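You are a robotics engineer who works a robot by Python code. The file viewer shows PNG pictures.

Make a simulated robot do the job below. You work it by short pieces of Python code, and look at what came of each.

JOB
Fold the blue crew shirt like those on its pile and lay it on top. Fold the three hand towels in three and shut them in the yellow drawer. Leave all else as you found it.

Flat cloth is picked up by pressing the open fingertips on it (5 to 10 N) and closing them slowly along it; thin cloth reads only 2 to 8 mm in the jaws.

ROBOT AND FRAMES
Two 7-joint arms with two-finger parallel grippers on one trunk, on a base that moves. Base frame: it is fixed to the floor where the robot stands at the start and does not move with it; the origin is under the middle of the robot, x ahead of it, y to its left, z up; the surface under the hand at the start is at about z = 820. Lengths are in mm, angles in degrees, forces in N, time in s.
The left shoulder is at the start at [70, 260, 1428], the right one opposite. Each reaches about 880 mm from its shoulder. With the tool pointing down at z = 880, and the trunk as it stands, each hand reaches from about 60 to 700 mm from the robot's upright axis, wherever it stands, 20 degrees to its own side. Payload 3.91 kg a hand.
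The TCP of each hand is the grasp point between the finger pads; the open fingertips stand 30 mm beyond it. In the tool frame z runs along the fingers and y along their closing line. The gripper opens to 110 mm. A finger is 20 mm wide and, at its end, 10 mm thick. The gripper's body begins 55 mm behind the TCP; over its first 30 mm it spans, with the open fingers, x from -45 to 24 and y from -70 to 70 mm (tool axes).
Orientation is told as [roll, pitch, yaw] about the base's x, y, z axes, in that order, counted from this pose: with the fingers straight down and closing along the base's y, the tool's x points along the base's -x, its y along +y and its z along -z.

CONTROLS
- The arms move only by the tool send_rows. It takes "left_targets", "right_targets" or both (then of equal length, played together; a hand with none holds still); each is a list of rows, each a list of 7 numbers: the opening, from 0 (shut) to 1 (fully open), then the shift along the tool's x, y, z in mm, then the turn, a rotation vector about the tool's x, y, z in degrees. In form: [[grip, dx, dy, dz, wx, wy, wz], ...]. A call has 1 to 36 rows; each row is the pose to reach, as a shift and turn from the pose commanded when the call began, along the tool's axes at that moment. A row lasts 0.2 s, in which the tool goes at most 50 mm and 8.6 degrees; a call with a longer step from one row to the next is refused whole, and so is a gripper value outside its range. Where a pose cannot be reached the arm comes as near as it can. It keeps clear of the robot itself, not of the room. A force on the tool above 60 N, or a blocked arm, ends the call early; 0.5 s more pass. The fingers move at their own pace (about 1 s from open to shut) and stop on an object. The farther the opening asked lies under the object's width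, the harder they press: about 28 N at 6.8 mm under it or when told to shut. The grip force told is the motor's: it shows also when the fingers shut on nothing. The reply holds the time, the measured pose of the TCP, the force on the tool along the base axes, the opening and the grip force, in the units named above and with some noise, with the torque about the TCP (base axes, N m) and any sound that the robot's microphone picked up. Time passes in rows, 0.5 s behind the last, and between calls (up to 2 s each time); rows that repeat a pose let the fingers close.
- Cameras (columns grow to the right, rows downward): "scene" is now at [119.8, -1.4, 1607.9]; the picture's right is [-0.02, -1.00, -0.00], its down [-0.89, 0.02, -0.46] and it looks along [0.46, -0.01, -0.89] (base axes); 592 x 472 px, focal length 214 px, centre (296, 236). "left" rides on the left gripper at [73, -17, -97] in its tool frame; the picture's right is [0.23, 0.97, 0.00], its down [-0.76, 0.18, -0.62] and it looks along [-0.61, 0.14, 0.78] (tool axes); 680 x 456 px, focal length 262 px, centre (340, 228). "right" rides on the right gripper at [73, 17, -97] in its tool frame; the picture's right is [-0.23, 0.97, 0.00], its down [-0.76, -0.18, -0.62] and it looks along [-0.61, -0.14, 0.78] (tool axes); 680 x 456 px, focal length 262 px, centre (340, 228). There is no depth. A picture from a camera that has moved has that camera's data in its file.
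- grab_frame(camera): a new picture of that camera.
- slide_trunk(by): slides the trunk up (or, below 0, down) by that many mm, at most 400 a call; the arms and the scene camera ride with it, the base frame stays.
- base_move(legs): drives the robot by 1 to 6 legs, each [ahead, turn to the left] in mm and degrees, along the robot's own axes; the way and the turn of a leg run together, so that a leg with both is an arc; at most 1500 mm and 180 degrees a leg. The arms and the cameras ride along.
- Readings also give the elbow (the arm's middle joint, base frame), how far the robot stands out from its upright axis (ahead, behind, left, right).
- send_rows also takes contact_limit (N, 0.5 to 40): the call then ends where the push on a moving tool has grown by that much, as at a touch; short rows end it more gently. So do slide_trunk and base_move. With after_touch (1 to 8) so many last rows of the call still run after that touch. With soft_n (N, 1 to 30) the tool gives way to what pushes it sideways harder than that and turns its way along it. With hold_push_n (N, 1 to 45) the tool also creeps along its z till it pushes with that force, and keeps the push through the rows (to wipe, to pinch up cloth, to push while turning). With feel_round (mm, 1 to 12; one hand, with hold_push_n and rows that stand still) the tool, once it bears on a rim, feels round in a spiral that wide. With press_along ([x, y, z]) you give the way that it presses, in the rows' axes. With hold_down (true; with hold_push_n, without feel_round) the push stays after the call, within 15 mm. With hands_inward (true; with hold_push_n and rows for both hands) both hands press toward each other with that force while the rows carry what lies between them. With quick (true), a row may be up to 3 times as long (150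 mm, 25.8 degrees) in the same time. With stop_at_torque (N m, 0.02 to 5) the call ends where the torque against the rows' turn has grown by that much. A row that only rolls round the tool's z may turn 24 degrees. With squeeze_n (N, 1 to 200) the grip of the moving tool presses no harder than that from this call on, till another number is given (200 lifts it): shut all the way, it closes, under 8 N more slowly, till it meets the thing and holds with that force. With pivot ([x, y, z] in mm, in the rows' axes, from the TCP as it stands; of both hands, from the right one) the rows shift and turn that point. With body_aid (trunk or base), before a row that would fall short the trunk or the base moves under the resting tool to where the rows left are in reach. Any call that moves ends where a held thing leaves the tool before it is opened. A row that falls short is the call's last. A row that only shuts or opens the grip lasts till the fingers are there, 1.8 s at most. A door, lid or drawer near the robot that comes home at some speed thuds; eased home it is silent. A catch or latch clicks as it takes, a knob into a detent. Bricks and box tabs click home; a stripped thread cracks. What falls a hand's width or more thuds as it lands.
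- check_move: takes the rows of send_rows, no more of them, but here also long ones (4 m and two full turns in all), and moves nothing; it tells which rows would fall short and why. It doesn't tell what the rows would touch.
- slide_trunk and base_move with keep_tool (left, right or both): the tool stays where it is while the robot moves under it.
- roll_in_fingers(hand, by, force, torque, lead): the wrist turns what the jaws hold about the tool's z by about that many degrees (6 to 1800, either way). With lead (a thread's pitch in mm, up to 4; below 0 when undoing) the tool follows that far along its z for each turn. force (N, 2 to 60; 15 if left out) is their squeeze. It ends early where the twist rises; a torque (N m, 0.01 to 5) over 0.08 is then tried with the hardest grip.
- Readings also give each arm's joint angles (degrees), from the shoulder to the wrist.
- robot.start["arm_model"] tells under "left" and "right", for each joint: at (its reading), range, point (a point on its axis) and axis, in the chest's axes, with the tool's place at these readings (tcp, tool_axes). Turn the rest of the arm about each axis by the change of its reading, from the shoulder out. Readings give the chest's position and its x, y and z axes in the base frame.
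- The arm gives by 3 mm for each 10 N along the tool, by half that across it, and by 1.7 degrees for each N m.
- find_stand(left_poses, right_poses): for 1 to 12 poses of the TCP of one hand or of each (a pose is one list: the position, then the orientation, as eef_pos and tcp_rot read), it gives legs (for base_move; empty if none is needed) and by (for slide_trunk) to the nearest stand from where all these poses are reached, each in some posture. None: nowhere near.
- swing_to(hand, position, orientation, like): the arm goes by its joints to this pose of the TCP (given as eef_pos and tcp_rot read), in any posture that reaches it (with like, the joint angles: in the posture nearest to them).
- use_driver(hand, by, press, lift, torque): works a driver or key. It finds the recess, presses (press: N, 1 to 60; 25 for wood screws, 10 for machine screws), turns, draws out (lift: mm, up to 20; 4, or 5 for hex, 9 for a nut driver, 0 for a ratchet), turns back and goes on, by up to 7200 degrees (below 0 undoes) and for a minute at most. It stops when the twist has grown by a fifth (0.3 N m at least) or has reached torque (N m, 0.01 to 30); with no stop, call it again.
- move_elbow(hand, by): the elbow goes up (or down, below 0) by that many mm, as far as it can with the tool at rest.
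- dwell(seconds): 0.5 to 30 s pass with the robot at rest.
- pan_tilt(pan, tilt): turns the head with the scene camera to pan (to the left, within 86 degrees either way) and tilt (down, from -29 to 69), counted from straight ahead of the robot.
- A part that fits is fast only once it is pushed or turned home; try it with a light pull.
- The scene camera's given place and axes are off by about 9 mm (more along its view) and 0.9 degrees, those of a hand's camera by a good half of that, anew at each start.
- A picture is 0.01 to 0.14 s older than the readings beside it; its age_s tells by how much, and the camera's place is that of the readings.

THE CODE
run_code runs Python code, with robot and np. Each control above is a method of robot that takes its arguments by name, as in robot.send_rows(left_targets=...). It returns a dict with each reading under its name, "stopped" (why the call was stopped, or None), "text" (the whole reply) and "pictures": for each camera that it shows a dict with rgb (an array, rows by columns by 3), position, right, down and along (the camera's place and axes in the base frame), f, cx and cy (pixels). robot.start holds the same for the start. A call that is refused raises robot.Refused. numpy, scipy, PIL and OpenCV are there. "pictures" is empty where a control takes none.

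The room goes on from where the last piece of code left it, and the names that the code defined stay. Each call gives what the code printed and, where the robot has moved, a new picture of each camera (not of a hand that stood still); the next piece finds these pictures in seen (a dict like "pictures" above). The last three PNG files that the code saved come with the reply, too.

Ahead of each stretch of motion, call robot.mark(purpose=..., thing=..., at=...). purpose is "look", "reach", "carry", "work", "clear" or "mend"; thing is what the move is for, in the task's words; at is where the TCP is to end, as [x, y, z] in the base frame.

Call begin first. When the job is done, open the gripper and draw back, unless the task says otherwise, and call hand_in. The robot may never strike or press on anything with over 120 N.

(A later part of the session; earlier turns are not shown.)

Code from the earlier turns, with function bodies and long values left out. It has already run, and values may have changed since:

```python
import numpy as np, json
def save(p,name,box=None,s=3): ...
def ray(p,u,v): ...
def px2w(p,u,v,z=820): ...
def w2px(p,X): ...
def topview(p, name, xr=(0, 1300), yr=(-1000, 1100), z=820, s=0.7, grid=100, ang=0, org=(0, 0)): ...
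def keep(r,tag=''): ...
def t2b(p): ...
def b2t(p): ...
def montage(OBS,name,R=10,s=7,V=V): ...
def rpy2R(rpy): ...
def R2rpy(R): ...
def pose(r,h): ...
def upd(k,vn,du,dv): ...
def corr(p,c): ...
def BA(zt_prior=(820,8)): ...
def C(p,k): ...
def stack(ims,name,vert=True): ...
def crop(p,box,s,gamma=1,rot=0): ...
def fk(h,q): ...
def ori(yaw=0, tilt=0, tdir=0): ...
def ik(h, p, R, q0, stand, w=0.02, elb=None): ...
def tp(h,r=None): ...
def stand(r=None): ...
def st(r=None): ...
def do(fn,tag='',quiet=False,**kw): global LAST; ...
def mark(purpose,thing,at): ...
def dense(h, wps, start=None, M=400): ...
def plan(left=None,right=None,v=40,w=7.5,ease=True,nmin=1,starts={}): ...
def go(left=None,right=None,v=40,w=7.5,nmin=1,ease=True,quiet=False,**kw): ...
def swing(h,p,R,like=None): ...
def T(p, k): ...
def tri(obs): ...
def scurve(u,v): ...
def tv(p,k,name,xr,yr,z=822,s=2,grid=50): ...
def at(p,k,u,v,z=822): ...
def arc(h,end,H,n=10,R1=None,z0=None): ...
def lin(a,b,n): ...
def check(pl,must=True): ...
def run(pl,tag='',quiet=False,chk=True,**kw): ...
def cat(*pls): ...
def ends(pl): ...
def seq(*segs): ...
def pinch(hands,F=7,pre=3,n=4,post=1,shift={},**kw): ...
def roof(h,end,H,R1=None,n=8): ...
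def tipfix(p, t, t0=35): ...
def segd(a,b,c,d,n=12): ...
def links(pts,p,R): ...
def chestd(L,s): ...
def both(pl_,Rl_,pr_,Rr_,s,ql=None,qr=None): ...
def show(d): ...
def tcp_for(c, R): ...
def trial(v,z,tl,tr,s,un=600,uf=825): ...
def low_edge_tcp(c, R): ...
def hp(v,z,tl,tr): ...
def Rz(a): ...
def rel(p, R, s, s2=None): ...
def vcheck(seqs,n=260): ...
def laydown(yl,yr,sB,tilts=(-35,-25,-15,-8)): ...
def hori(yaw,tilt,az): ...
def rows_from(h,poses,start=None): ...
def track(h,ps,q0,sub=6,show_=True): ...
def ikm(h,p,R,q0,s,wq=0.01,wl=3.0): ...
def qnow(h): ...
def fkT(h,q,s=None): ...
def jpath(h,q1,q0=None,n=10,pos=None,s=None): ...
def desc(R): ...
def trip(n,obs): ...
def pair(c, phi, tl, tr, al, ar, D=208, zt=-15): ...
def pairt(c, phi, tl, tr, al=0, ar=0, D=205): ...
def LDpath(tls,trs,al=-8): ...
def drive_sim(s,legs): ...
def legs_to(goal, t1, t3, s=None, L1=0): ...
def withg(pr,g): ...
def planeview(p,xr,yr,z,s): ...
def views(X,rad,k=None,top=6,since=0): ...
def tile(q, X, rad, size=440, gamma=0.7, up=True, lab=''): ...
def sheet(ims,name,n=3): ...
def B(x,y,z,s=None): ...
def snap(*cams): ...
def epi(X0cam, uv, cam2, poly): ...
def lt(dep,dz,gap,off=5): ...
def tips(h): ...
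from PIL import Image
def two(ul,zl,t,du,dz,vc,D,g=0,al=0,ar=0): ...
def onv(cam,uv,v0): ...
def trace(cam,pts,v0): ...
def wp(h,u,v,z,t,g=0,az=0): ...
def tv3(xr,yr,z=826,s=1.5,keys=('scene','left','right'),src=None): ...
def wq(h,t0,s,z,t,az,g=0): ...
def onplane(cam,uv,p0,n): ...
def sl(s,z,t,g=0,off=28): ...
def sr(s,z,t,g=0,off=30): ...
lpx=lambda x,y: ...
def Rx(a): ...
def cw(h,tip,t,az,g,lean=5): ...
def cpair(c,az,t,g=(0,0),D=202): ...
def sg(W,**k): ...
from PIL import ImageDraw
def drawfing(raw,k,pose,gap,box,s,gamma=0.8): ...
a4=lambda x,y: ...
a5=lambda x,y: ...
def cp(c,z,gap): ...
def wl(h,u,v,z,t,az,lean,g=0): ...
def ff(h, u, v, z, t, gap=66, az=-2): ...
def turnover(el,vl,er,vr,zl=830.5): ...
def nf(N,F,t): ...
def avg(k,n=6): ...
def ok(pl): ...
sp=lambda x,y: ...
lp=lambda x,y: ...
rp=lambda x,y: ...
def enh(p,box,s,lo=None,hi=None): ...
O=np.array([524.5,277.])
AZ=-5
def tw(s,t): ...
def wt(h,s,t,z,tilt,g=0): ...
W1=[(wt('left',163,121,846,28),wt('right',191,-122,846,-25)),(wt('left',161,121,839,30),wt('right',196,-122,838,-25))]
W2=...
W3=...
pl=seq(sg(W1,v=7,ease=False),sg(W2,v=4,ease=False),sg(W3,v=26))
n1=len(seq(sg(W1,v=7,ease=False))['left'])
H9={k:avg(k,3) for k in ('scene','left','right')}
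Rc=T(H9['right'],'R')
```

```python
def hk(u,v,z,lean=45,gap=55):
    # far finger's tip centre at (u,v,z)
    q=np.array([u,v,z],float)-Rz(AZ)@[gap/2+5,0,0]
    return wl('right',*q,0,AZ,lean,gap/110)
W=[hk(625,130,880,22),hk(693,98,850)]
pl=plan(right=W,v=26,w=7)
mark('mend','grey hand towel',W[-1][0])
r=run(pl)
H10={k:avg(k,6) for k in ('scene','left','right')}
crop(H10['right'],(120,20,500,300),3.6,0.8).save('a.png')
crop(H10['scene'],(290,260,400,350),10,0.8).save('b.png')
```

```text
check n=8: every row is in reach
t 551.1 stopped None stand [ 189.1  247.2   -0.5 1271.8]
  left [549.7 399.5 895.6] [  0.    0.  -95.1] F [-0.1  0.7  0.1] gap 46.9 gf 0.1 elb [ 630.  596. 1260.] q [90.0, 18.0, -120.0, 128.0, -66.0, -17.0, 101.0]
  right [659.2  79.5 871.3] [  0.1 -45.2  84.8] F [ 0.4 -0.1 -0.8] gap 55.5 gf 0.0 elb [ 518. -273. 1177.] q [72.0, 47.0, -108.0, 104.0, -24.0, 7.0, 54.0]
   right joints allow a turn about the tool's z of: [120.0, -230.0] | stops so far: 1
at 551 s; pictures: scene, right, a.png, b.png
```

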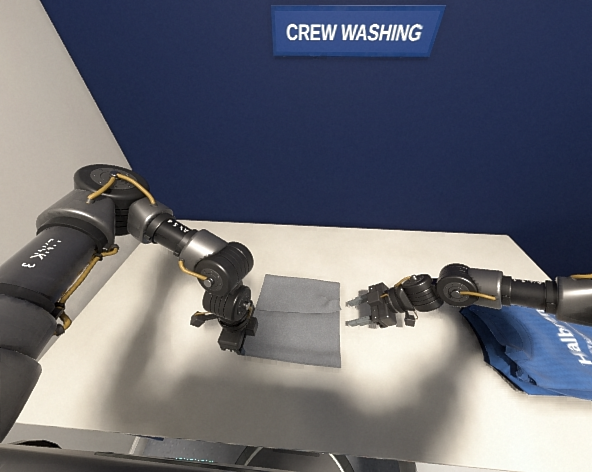

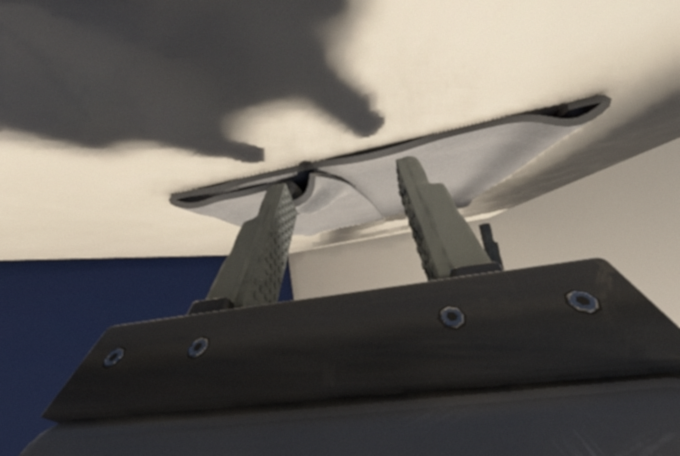

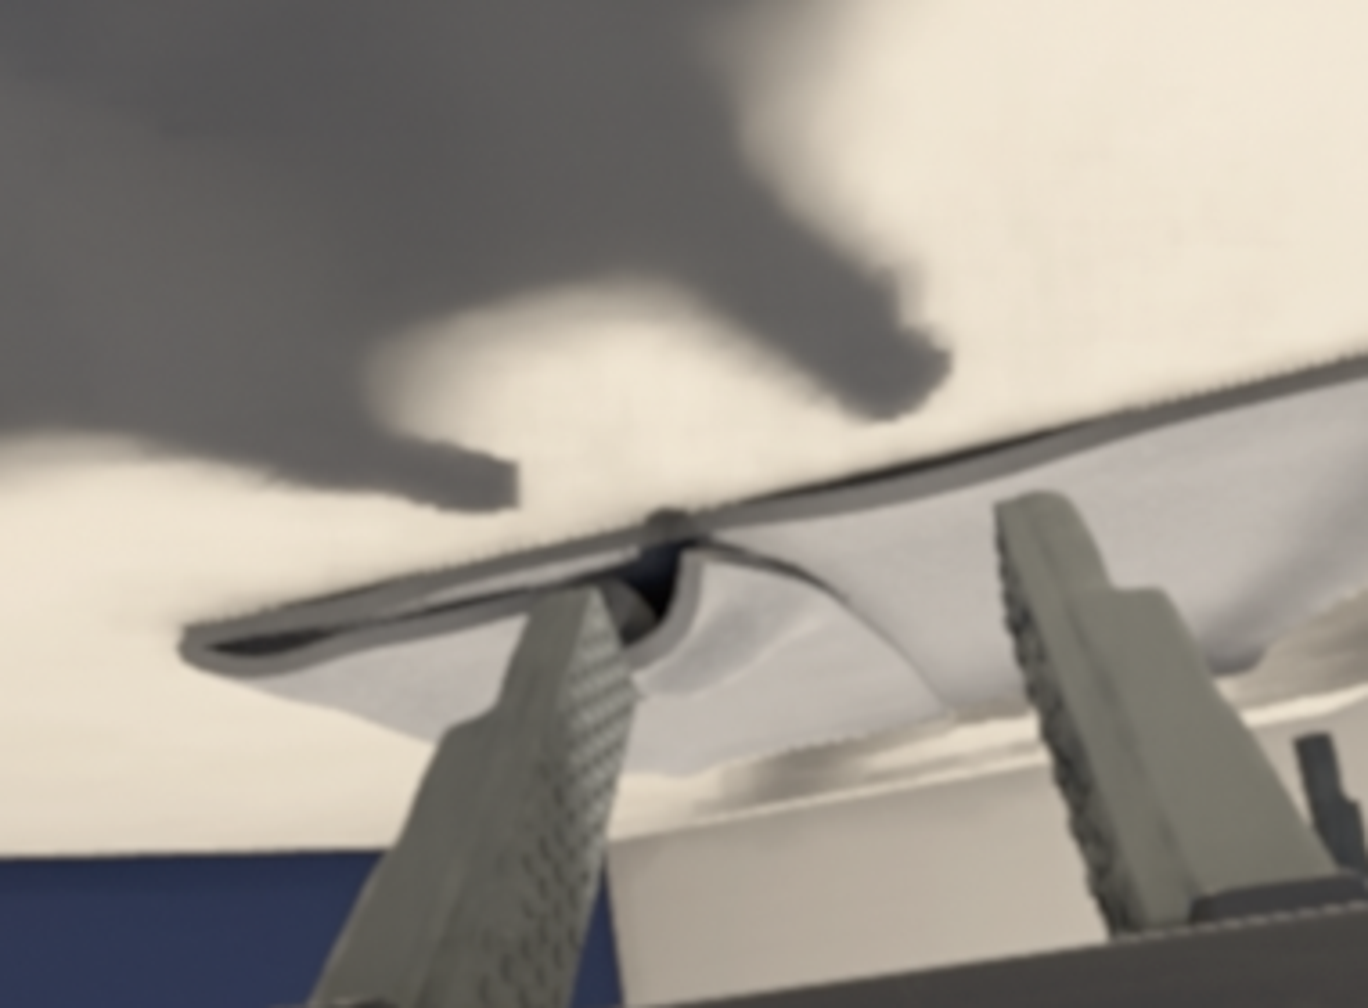

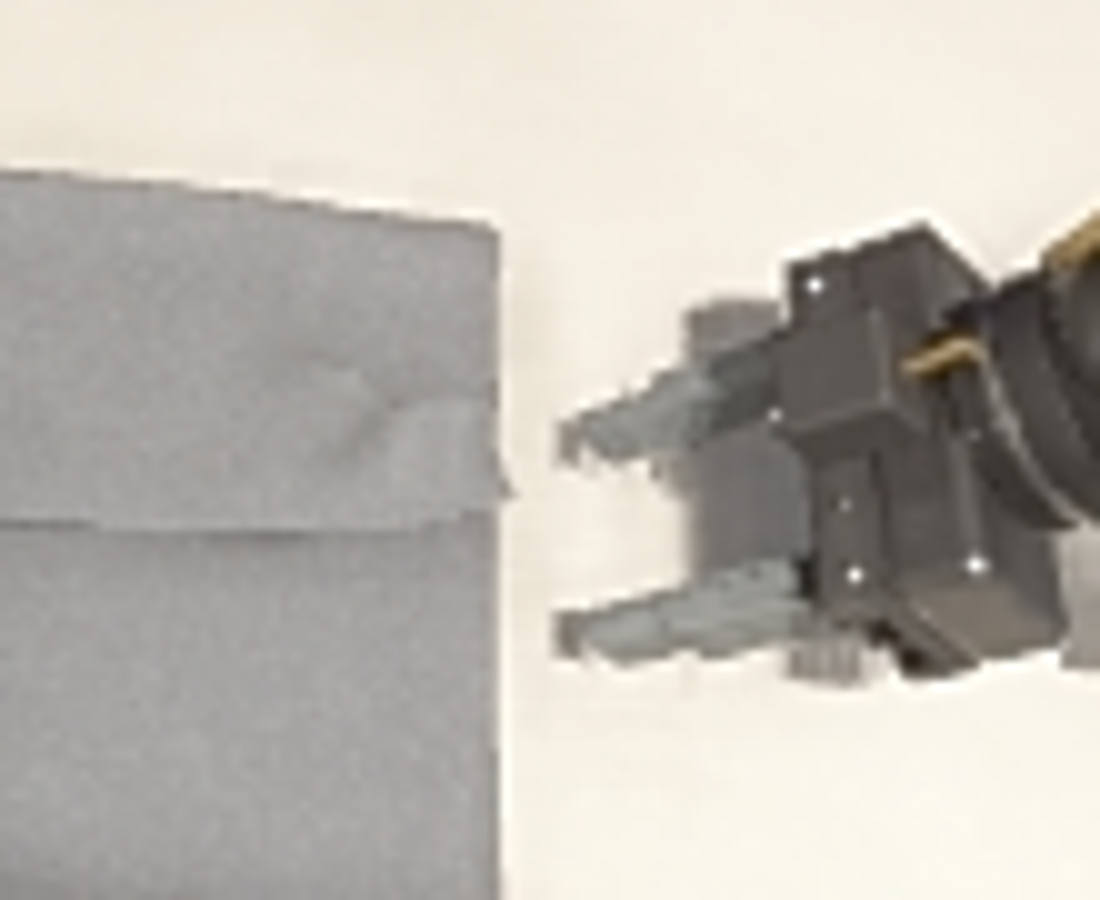

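```python
import cv2
def side(raw,k,t,srange,zrange,sc=8,name='a.png',gamma=0.8):
    cam=T(raw,k); ss=np.arange(srange[0],srange[1],1/sc); zz=np.arange(zrange[1],zrange[0],-1/sc)
    a=Rz(AZ)@[1,0,0]; n=Rz(AZ)@[0,1,0]
    X=np.r_[O,0]+ss[None,:,None]*a+t*n+zz[:,None,None]*np.array([0,0,1.])
    q=w2px(cam,X)[0].astype(np.float32)
    im=cv2.remap(((raw['rgb']/255.)**gamma*255).astype(np.uint8),q[...,0]-0.5,q[...,1]-0.5,cv2.INTER_CUBIC)
    im=Image.fromarray(im); d=ImageDraw.Draw(im)
    for s in range(int(np.ceil(srange[0]/10)*10),srange[1],10): d.line([((s-srange[0])*sc,0),((s-srange[0])*sc,8)],fill='red'); d.text(((s-srange[0])*sc+2,8),str(s),fill='red')
    for z in range(int(np.ceil(zrange[0]/10)*10),zrange[1],10): d.line([(0,(zrange[1]-z)*sc),(im.width,(zrange[1]-z)*sc)],fill=(255,0,0)); d.text((2,(zrange[1]-z)*sc+2),str(z),fill='red')
    im.save(name); return im
side(H10['right'],'R',-139,(110,290),(805,885),8,'a.png')
side(H10['right'],'R',-139,(-20,160),(805,885),8,'b.png')
S=T(H10['scene'],'S'); Rc=T(H10['right'],'R'); R9=T(H9['right'],'R')
def st_(X): q=Rz(-AZ)@(X-np.r_[O,0]); return q.round(1)
print(st_(trip('corner',[(S,(290+51.2,260+49.5)),(Rc,(120+690/3.6,20+545/3.6)),(R9,(770/7,160+175/7))])))
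print(st_(trip('apex',[(S,(290+49.5,260+40)),(Rc,(120+615/3.6,20+680/3.6)),(R9,(500/7,160+385/7))])))
print(st_(Rc['position']))
```

```text
corner [683.8 121.9 828.1] [[-0.0, 0.0], [-0.1, 0.2], [0.1, -0.1]]
[ 172.2 -140.6  828.1]
apex [705.  127.9 847.4] [[0.1, 0.4], [-1.4, 0.5], [0.6, 1.2]]
[ 192.8 -132.8  847.4]
[ 136.8 -296.8  886. ]
at 551 s; pictures: a.png, b.png
```

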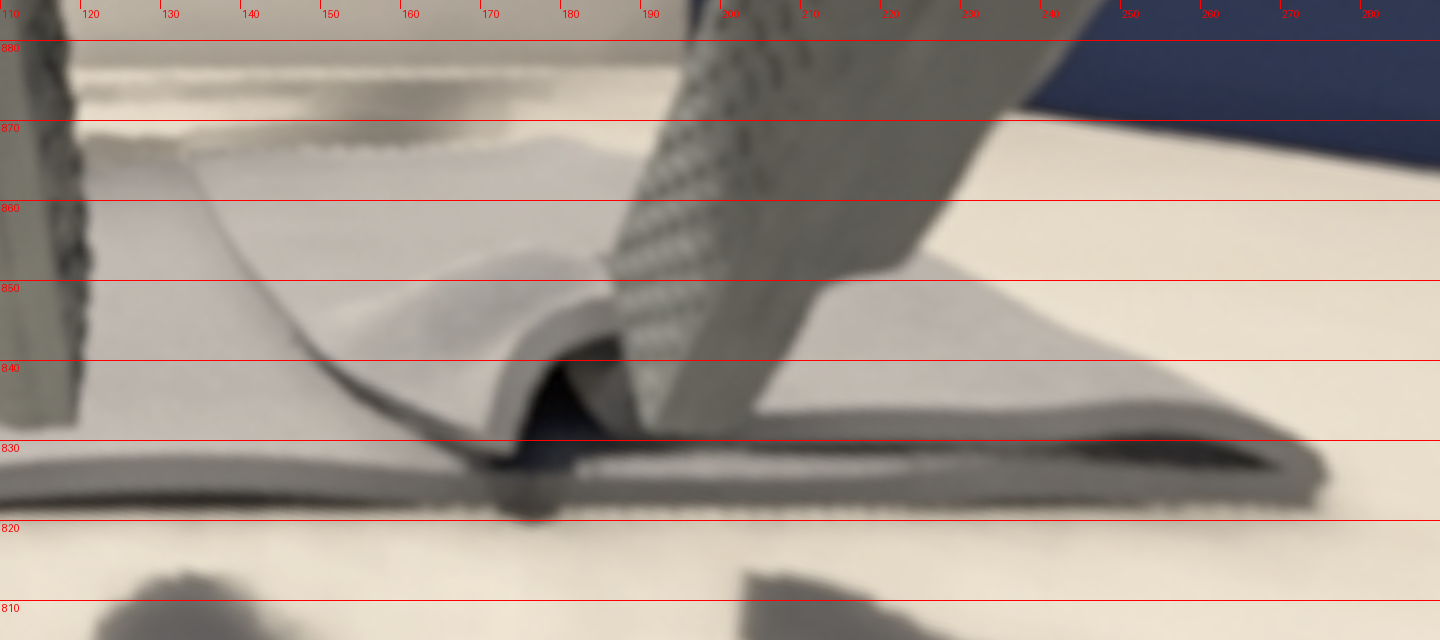

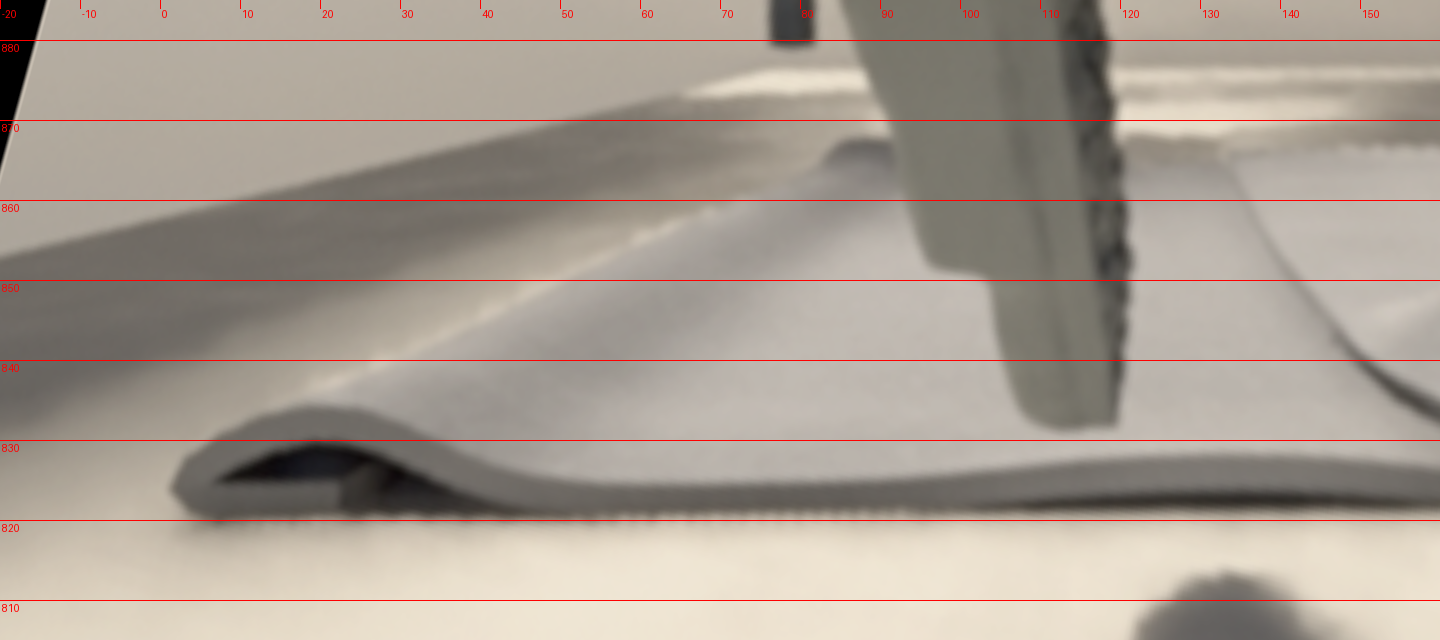

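```python
def hs(s,t,z,lean=45,gap=55): q=tw(s,t); return hk(q[0],q[1],z,lean,gap)
W=[hs(184,-155,832),hs(184,-136,831.5)]
pl=plan(right=W,v=10,ease=False)
mark('mend','grey hand towel',W[-1][0])
r=run(pl,contact_limit=6)
H11={k:avg(k,6) for k in ('scene','right')}
crop(H11['right'],(180,100,420,260),5,0.8).save('a.png')
crop(H11['scene'],(310,280,380,340),14,0.8).save('b.png')
```

```text
check n=5: every row is in reach
t 553.5 stopped None stand [ 189.1  246.7   -0.5 1271.6]
  left [549.6 399.  895.7] [  0.    0.  -95.1] F [-0.1  0.4 -0.3] gap 46.9 gf 0.0 elb [ 630.  596. 1260.] q [90.0, 18.0, -120.0, 128.0, -66.0, -17.0, 101.0]
  right [661.7 106.5 852.4] [ -0.3 -44.7  85.2] F [ 0.5  0.1 -0.7] gap 52.5 gf 0.0 elb [ 533. -250. 1163.] q [71.0, 42.0, -109.0, 101.0, -22.0, 5.0, 55.0]
   right joints allow a turn about the tool's z of: [120.0, -240.0] | stops so far: 1
at 553 s; pictures: scene, right, a.png, b.png
```

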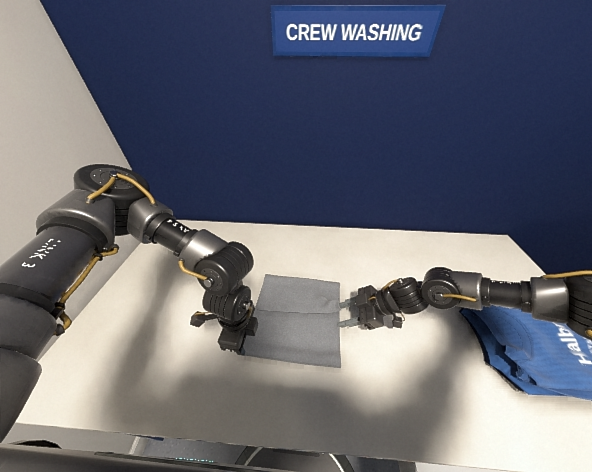

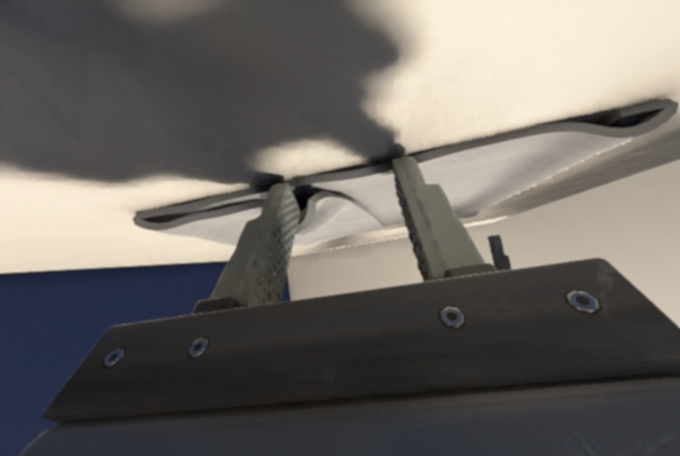

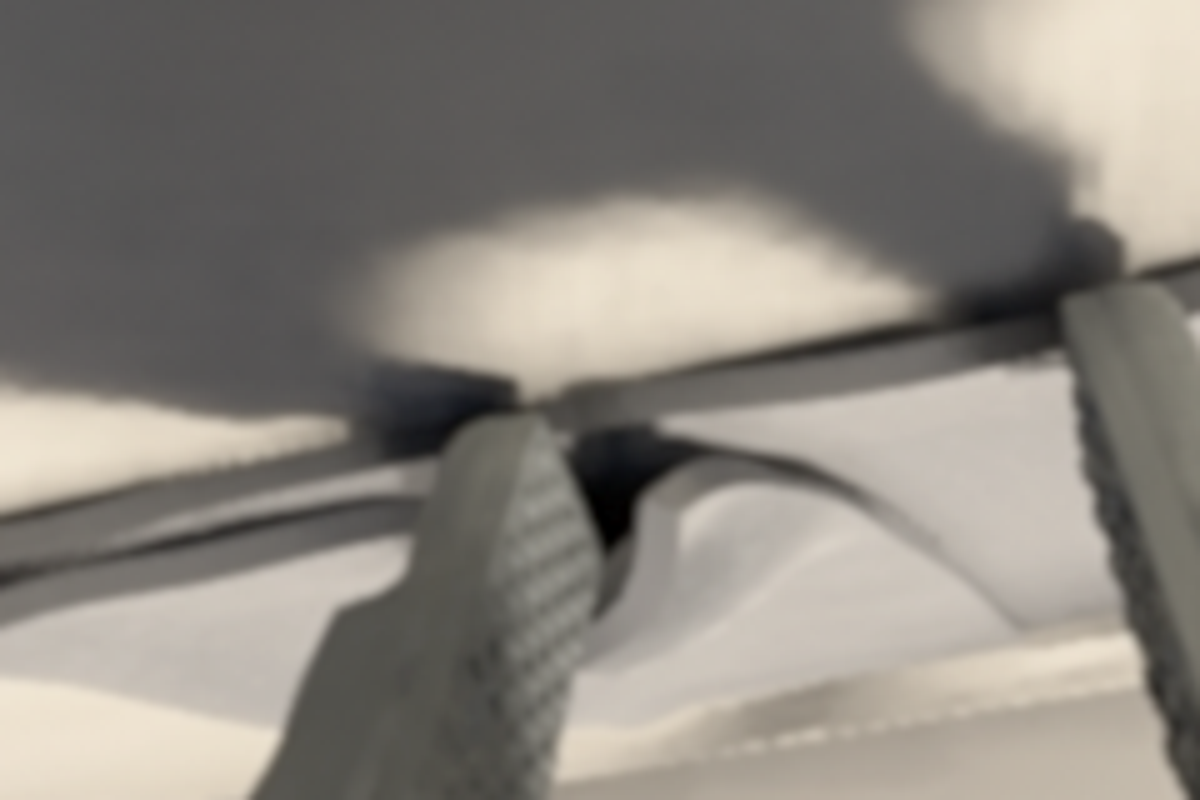

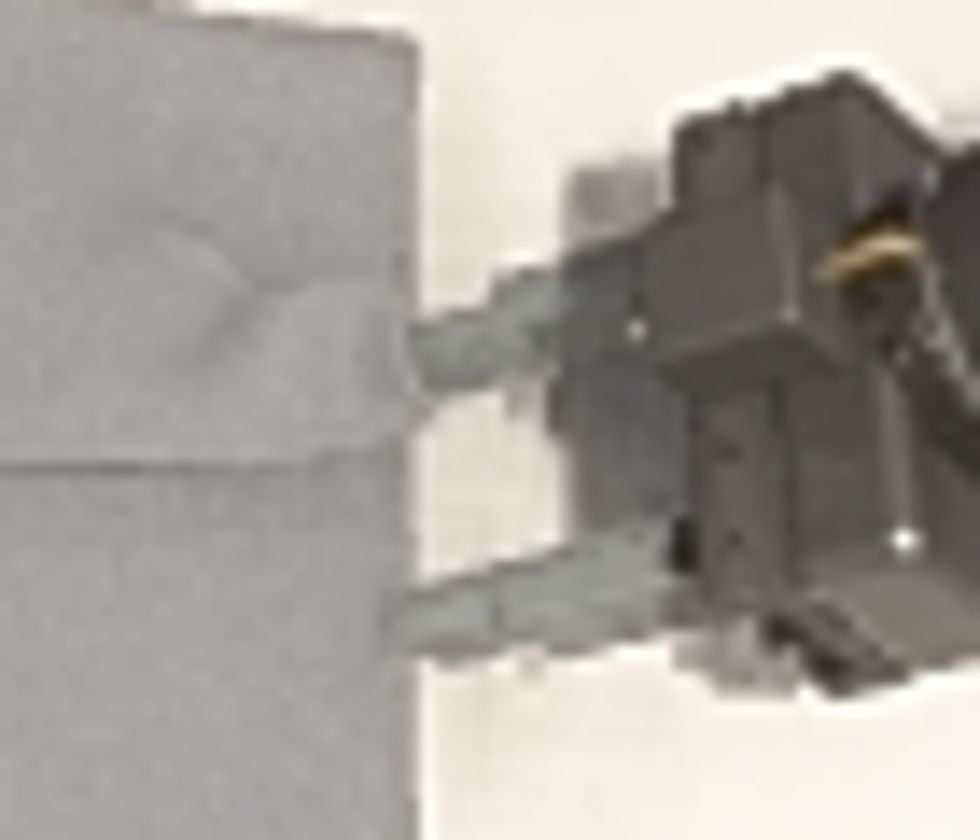

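```python
W=[hs(172,-132,833),hs(155,-130,836),hs(138,-131,837),hs(122,-134,838)]
pl=plan(right=W,v=7,ease=False)
mark('mend','grey hand towel',W[-1][0])
r=run(pl)
H12={k:avg(k,6) for k in ('scene','right')}
crop(H12['right'],(60,100,420,280),4,0.8).save('a.png')
crop(H12['scene'],(300,270,380,350),11,0.8).save('b.png')
```

```text
check n=10: every row is in reach
t 556.0 stopped None stand [ 189.1  246.6   -0.5 1271.6]
  left [549.7 398.9 895.7] [  0.    0.  -95.1] F [-0.4  0.4  0. ] gap 46.9 gf 0.1 elb [ 630.  596. 1260.] q [90.0, 18.0, -120.0, 128.0, -66.0, -17.0, 101.0]
  right [599.8 114.2 859. ] [ -0.2 -45.2  85.1] F [ 0.7  0.  -1. ] gap 55.5 gf 0.0 elb [ 511. -270. 1154.] q [68.0, 46.0, -109.0, 113.0, -21.0, -5.0, 55.0]
   right joints allow a turn about the tool's z of: [120.0, -230.0] | stops so far: 1
at 556 s; pictures: scene, right, a.png, b.png
```

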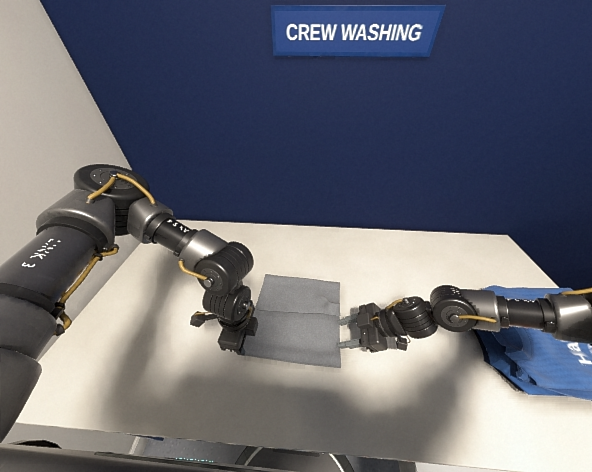

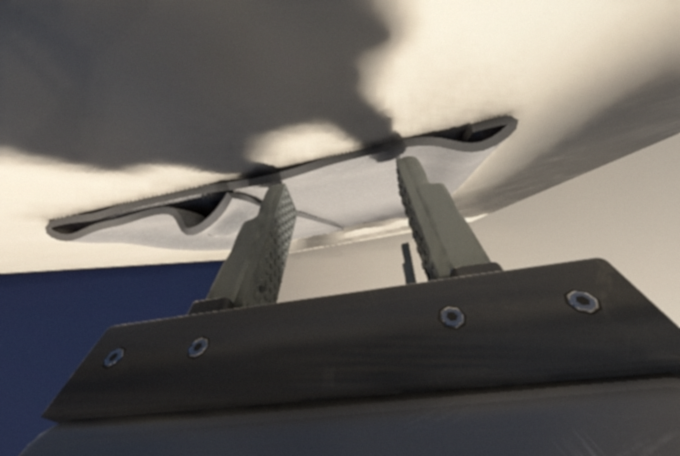

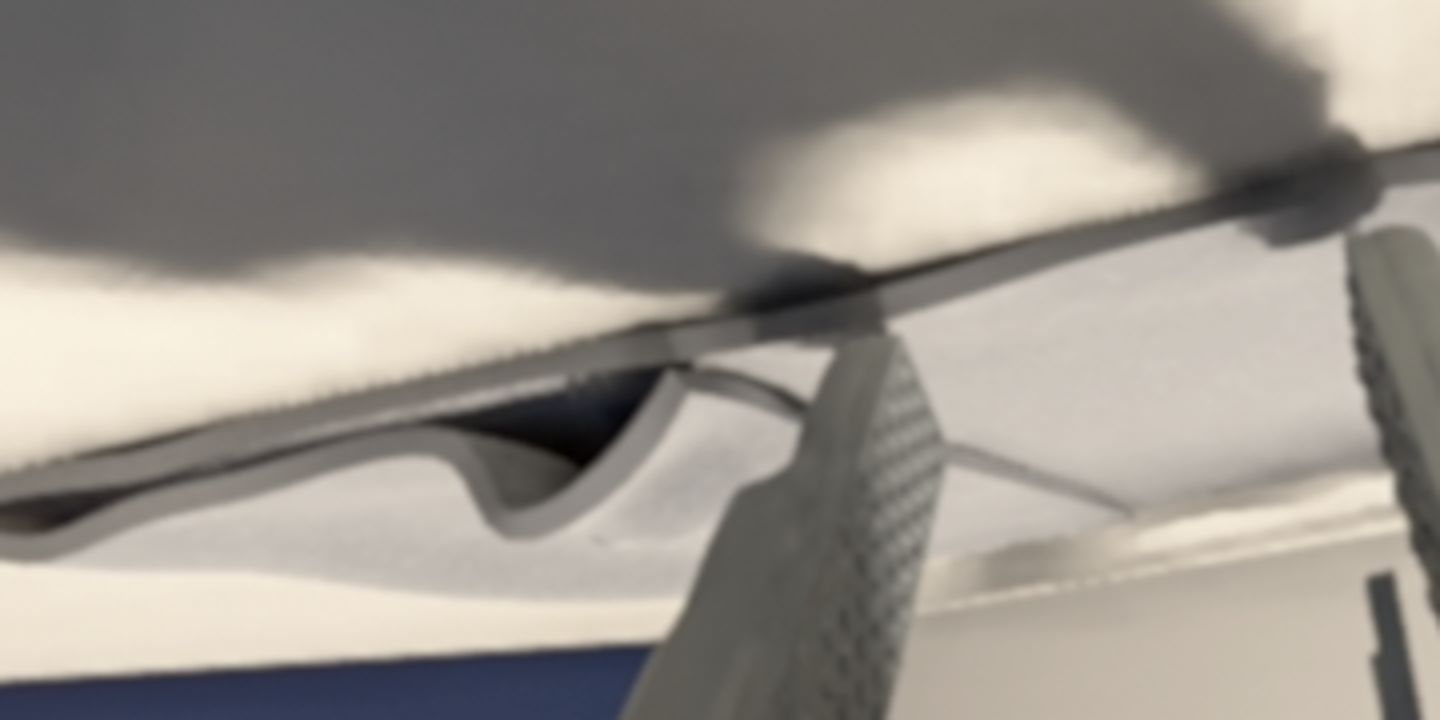

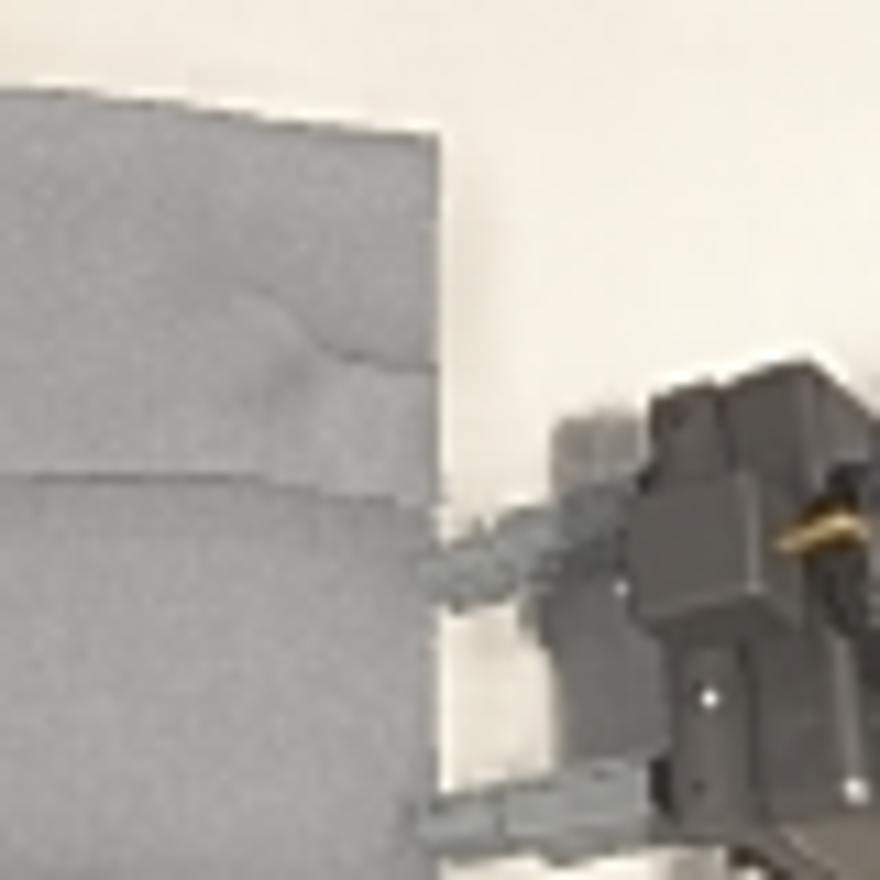

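```python
H12['left']=avg('left',6)
a=side(H12['right'],'R',-139,(-20,160),(810,860),8,'a.png')
b=side(H12['left'],'L',139,(-20,160),(810,860),8,'b.png')
stack([a,b],'a.png')
tv(H12['left'],'L','b.png',(500,600),(340,440),z=824,s=7,grid=10)
tv(H12['scene'],'S','c.png',(490,830),(100,440),z=826,s=3,grid=50)
print(tw(0,139),tw(0,-139))
```

```text
[536.61464824 415.47106303] [512.38535176 138.52893697]
at 556 s; pictures: a.png, b.png, c.png
```

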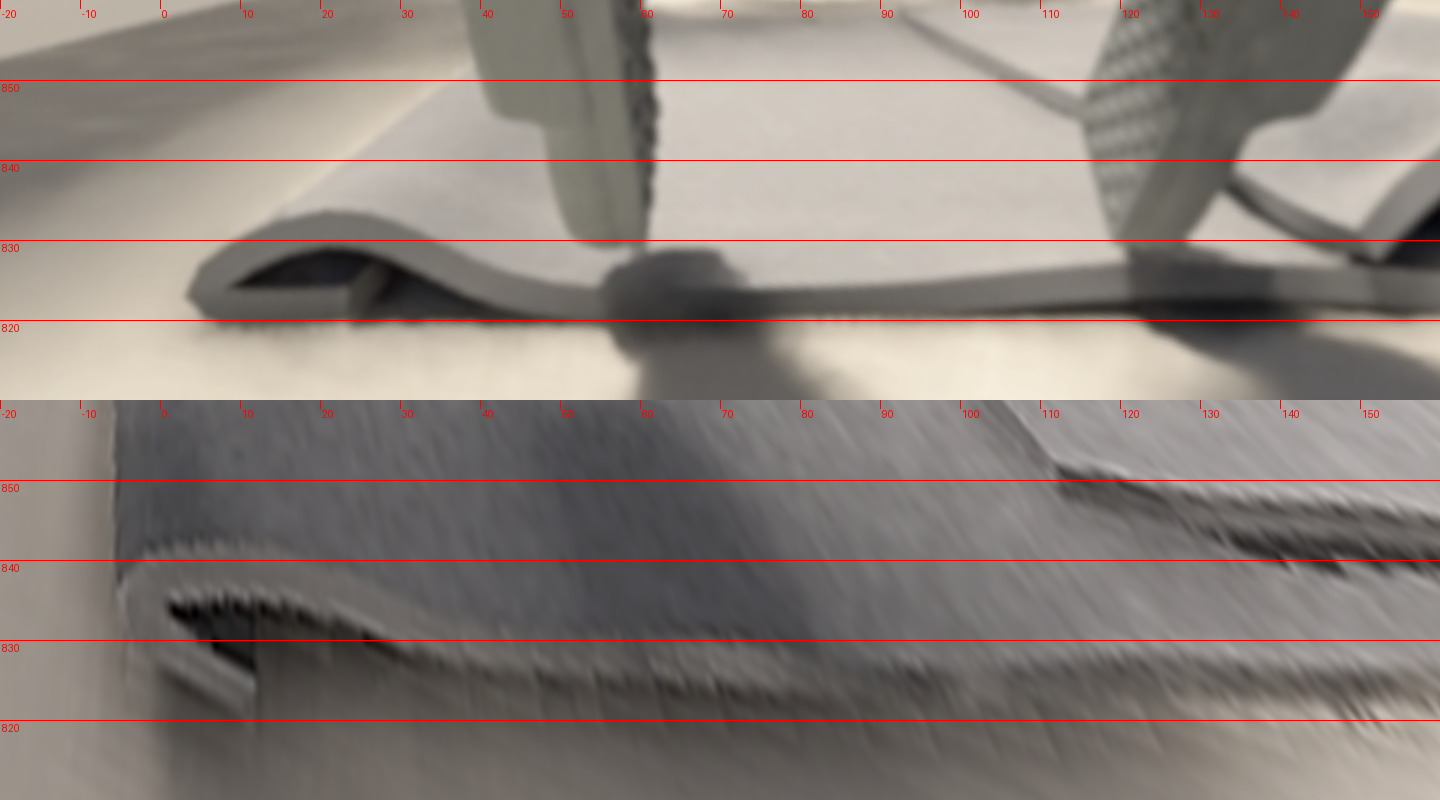

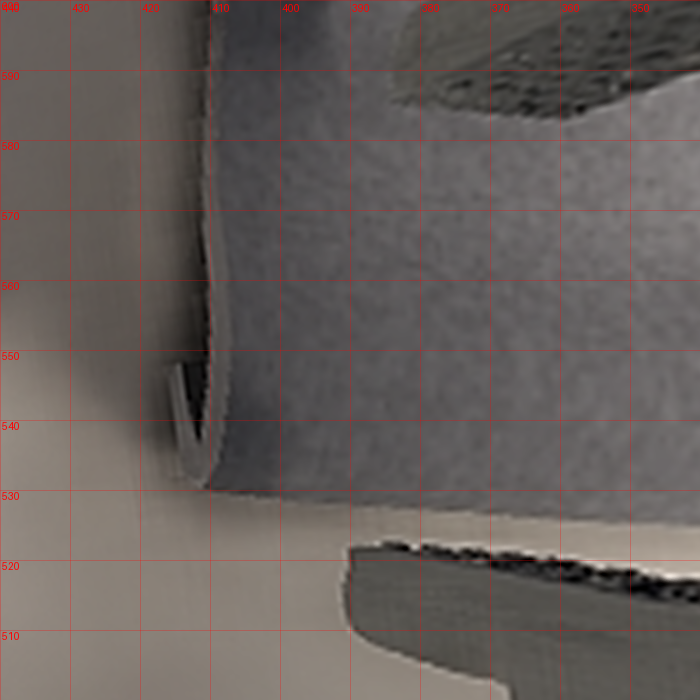

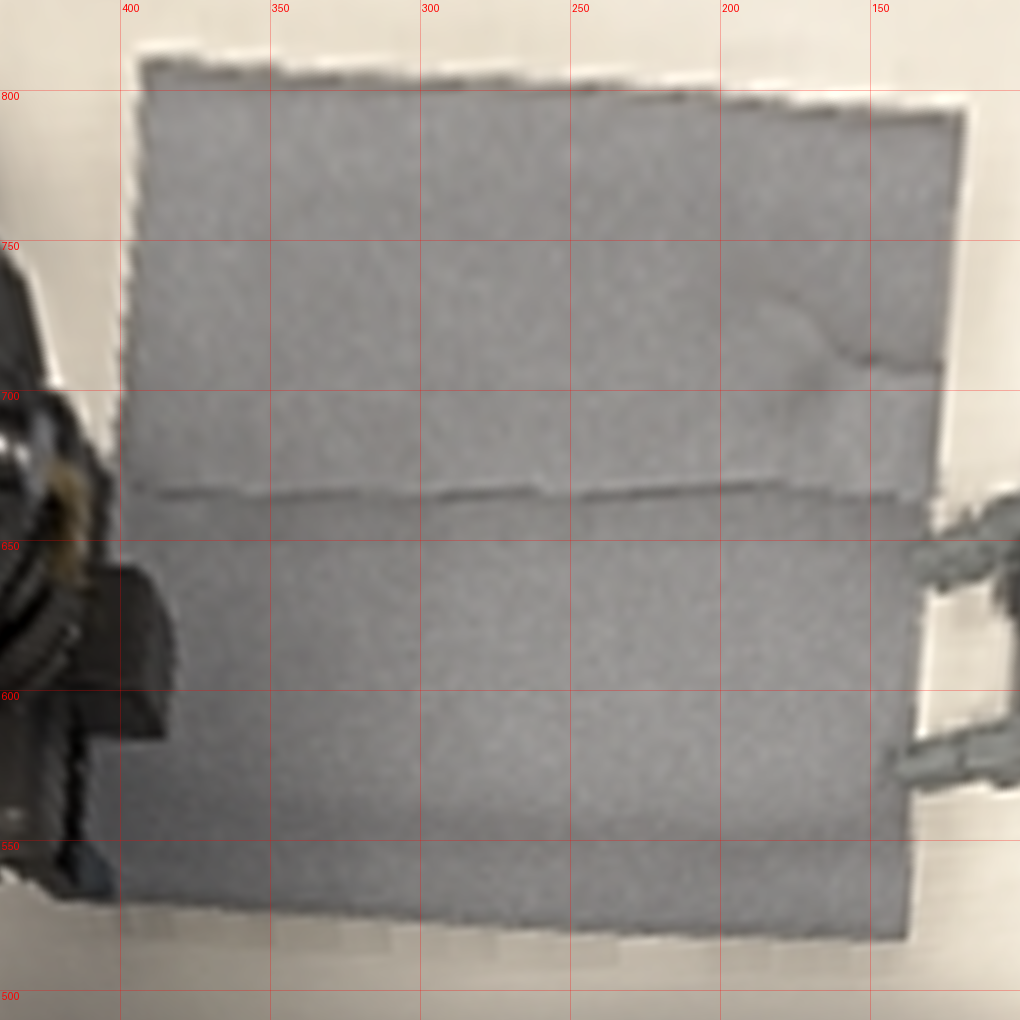

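```python
a=side(H12['right'],'R',-136,(120,300),(810,860),8,'a.png')
S=T(H12['scene'],'S'); Rc=T(H12['right'],'R')
print(st_(trip('apex',[(S,(300+435/11,270+372/11)),(Rc,(60+520/4,100+535/4))])))
print(st_(trip('corner',[(S,(300+440/11,270+503/11)),(Rc,(60+685/4,100+385/4))])))
```

```text
apex [693.7 128.5 845. ] [[-0.0, 0.0], [-0.1, 0.1]]
[ 181.5 -133.2  845. ]
corner [662.2 127.1 829.3] [[0.1, -0.2], [1.2, -0.8]]
[ 150.3 -137.3  829.3]
at 556 s; pictures: a.png
```

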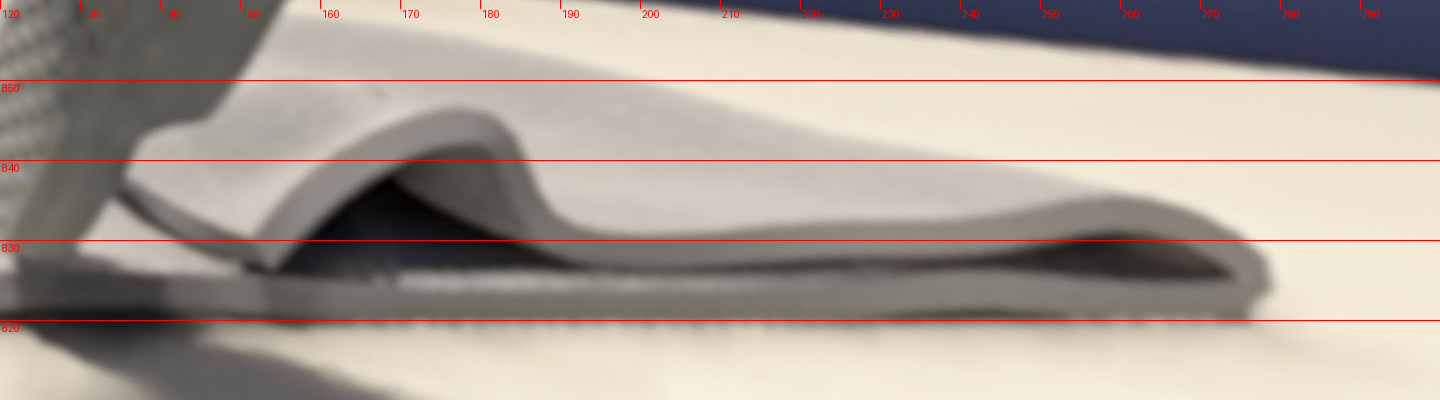

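```python
def wg(h,s,t,z,tilt,gap): return wt(h,s,t,z,tilt,gap/110)
WR=[hs(105,-142,858,36),wl('right',*tw(35,-128),862,0,AZ,12,46/110),wg('right',23,-124,846,0,46),wg('right',23,-124,827,0,46)]
pR=plan(right=WR,v=18,w=7)
n=len(pR['right'])
pL=plan(left=[wg('left',6,122,846,0,38),wg('left',6,122,828,0,38)],v=18,nmin=n)
pl={'left':pL['left'],'right':pR['right']}; print(n,len(pL['left']))
mark('reach','grey hand towel',WR[-1][0])
r=run(pl)
H13={k:avg(k,6) for k in ('scene','left','right')}
stack([crop(H13['left'],(250,120,450,240),6,0.7),crop(H13['right'],(230,110,430,230),6,0.7)],'a.png')
```

```text
10 10
check n=10: every row is in reach
t 558.5 stopped None stand [ 189.   247.    -0.5 1271.6]
  left [541.4 398.  858.4] [  0.    0.1 -95.2] F [-0.2  0.5  0.1] gap 38.0 gf 0.0 elb [ 628.  592. 1224.] q [85.0, 18.0, -121.0, 125.0, -65.0, -22.0, 99.0]
  right [537.1 151.7 856.8] [ 0.3  0.2 84.8] F [-0.1 -0.  -0.4] gap 45.5 gf 0.1 elb [ 632.  -38. 1223.] q [85.0, 7.0, -120.0, 119.0, -65.0, -19.0, 114.0]
   left joints allow a turn about the tool's z of: [270.0, -70.0] | right joints allow a turn about the tool's z of: [60.0, -290.0] | stops so far: 1
at 558 s; pictures: scene, right, left, a.png
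```

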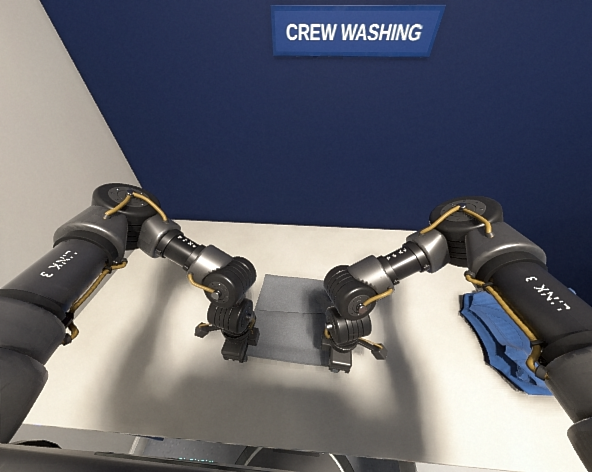

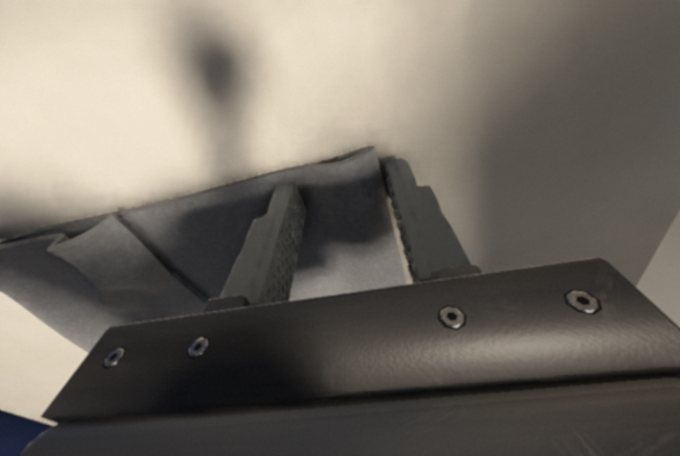

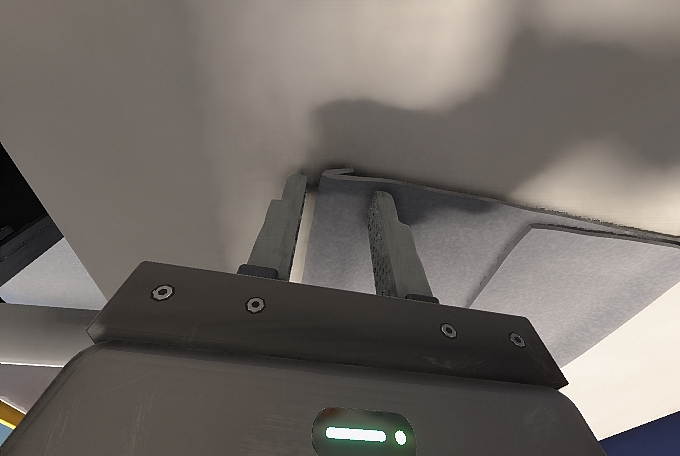

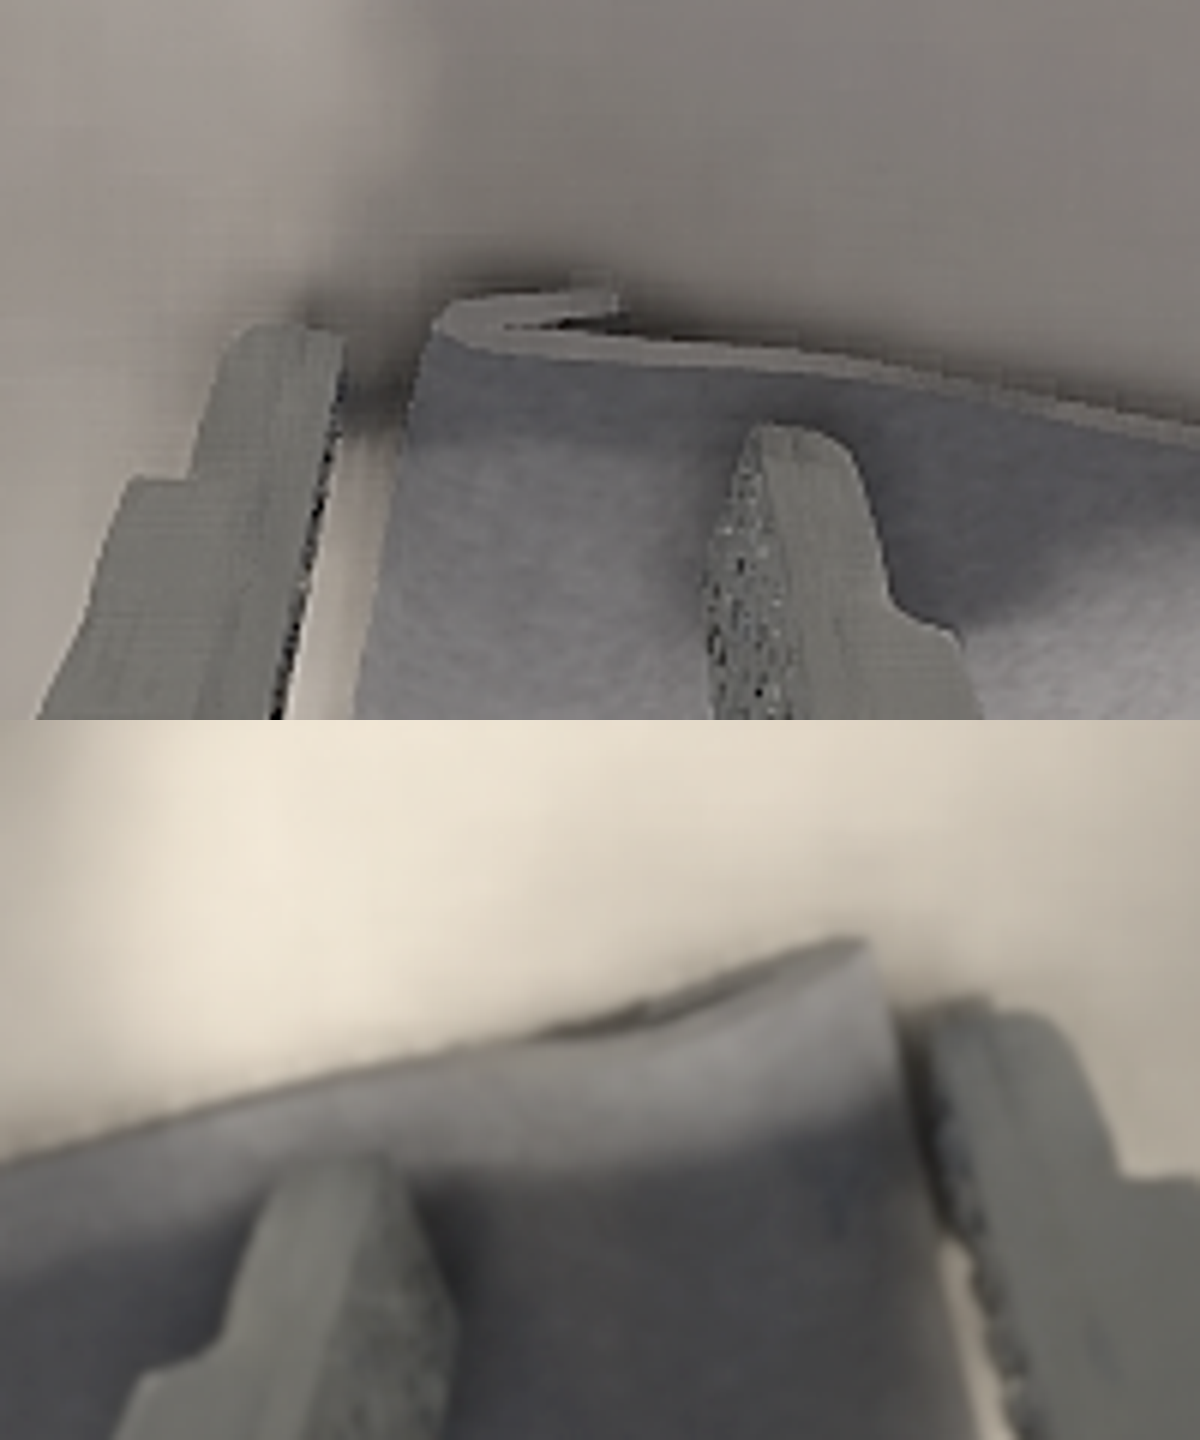

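```python
Lr=[(6,826,38),(6,825.5,33),(6,825.5,28),(6,826,23),(6,826.5,18),(6,827,13),(6,827.5,7),(6,827.5,0),(6,827.5,0),(6,827.5,0)]
Rr=[(23,824.5,46),(26,824,40),(29,824,34),(32,824.5,28),(35,826.5,22),(38,828,16),(41,828.5,9),(44,828.5,0),(44,828.5,0),(44,828.5,0)]
pl={'left':[wg('left',s,122,z,0,g) for s,z,g in Lr],'right':[wg('right',s,-124,z,0,g) for s,z,g in Rr]}
mark('reach','grey hand towel',pl['right'][-1][0])
r=run(pl,squeeze_n=25)
H14={k:avg(k,6) for k in ('scene','left','right')}
stack([crop(H14['left'],(250,120,450,240),6,0.7),crop(H14['right'],(230,110,430,230),6,0.7)],'a.png')
```

```text
check n=10: every row is in reach
t 560.8 stopped None stand [ 188.6  246.4   -0.5 1271.7]
  left [542.3 396.5 860.4] [  0.4  -0.2 -94.9] F [ 2.  -1.9  9.4] gap 4.8 gf 21.8 elb [ 628.  593. 1225.] q [85.0, 18.0, -121.0, 125.0, -65.0, -22.0, 99.0]
  right [556.8 150.1 859.4] [ 0.  -0.2 85.3] F [-0.5  2.4  0.6] gap 4.6 gf 27.8 elb [ 632.  -48. 1228.] q [86.0, 9.0, -119.0, 117.0, -64.0, -17.0, 110.0]
   left joints allow a turn about the tool's z of: [270.0, -70.0] | right joints allow a turn about the tool's z of: [60.0, -280.0] | stops so far: 1
at 561 s; pictures: scene, right, left, a.png
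```

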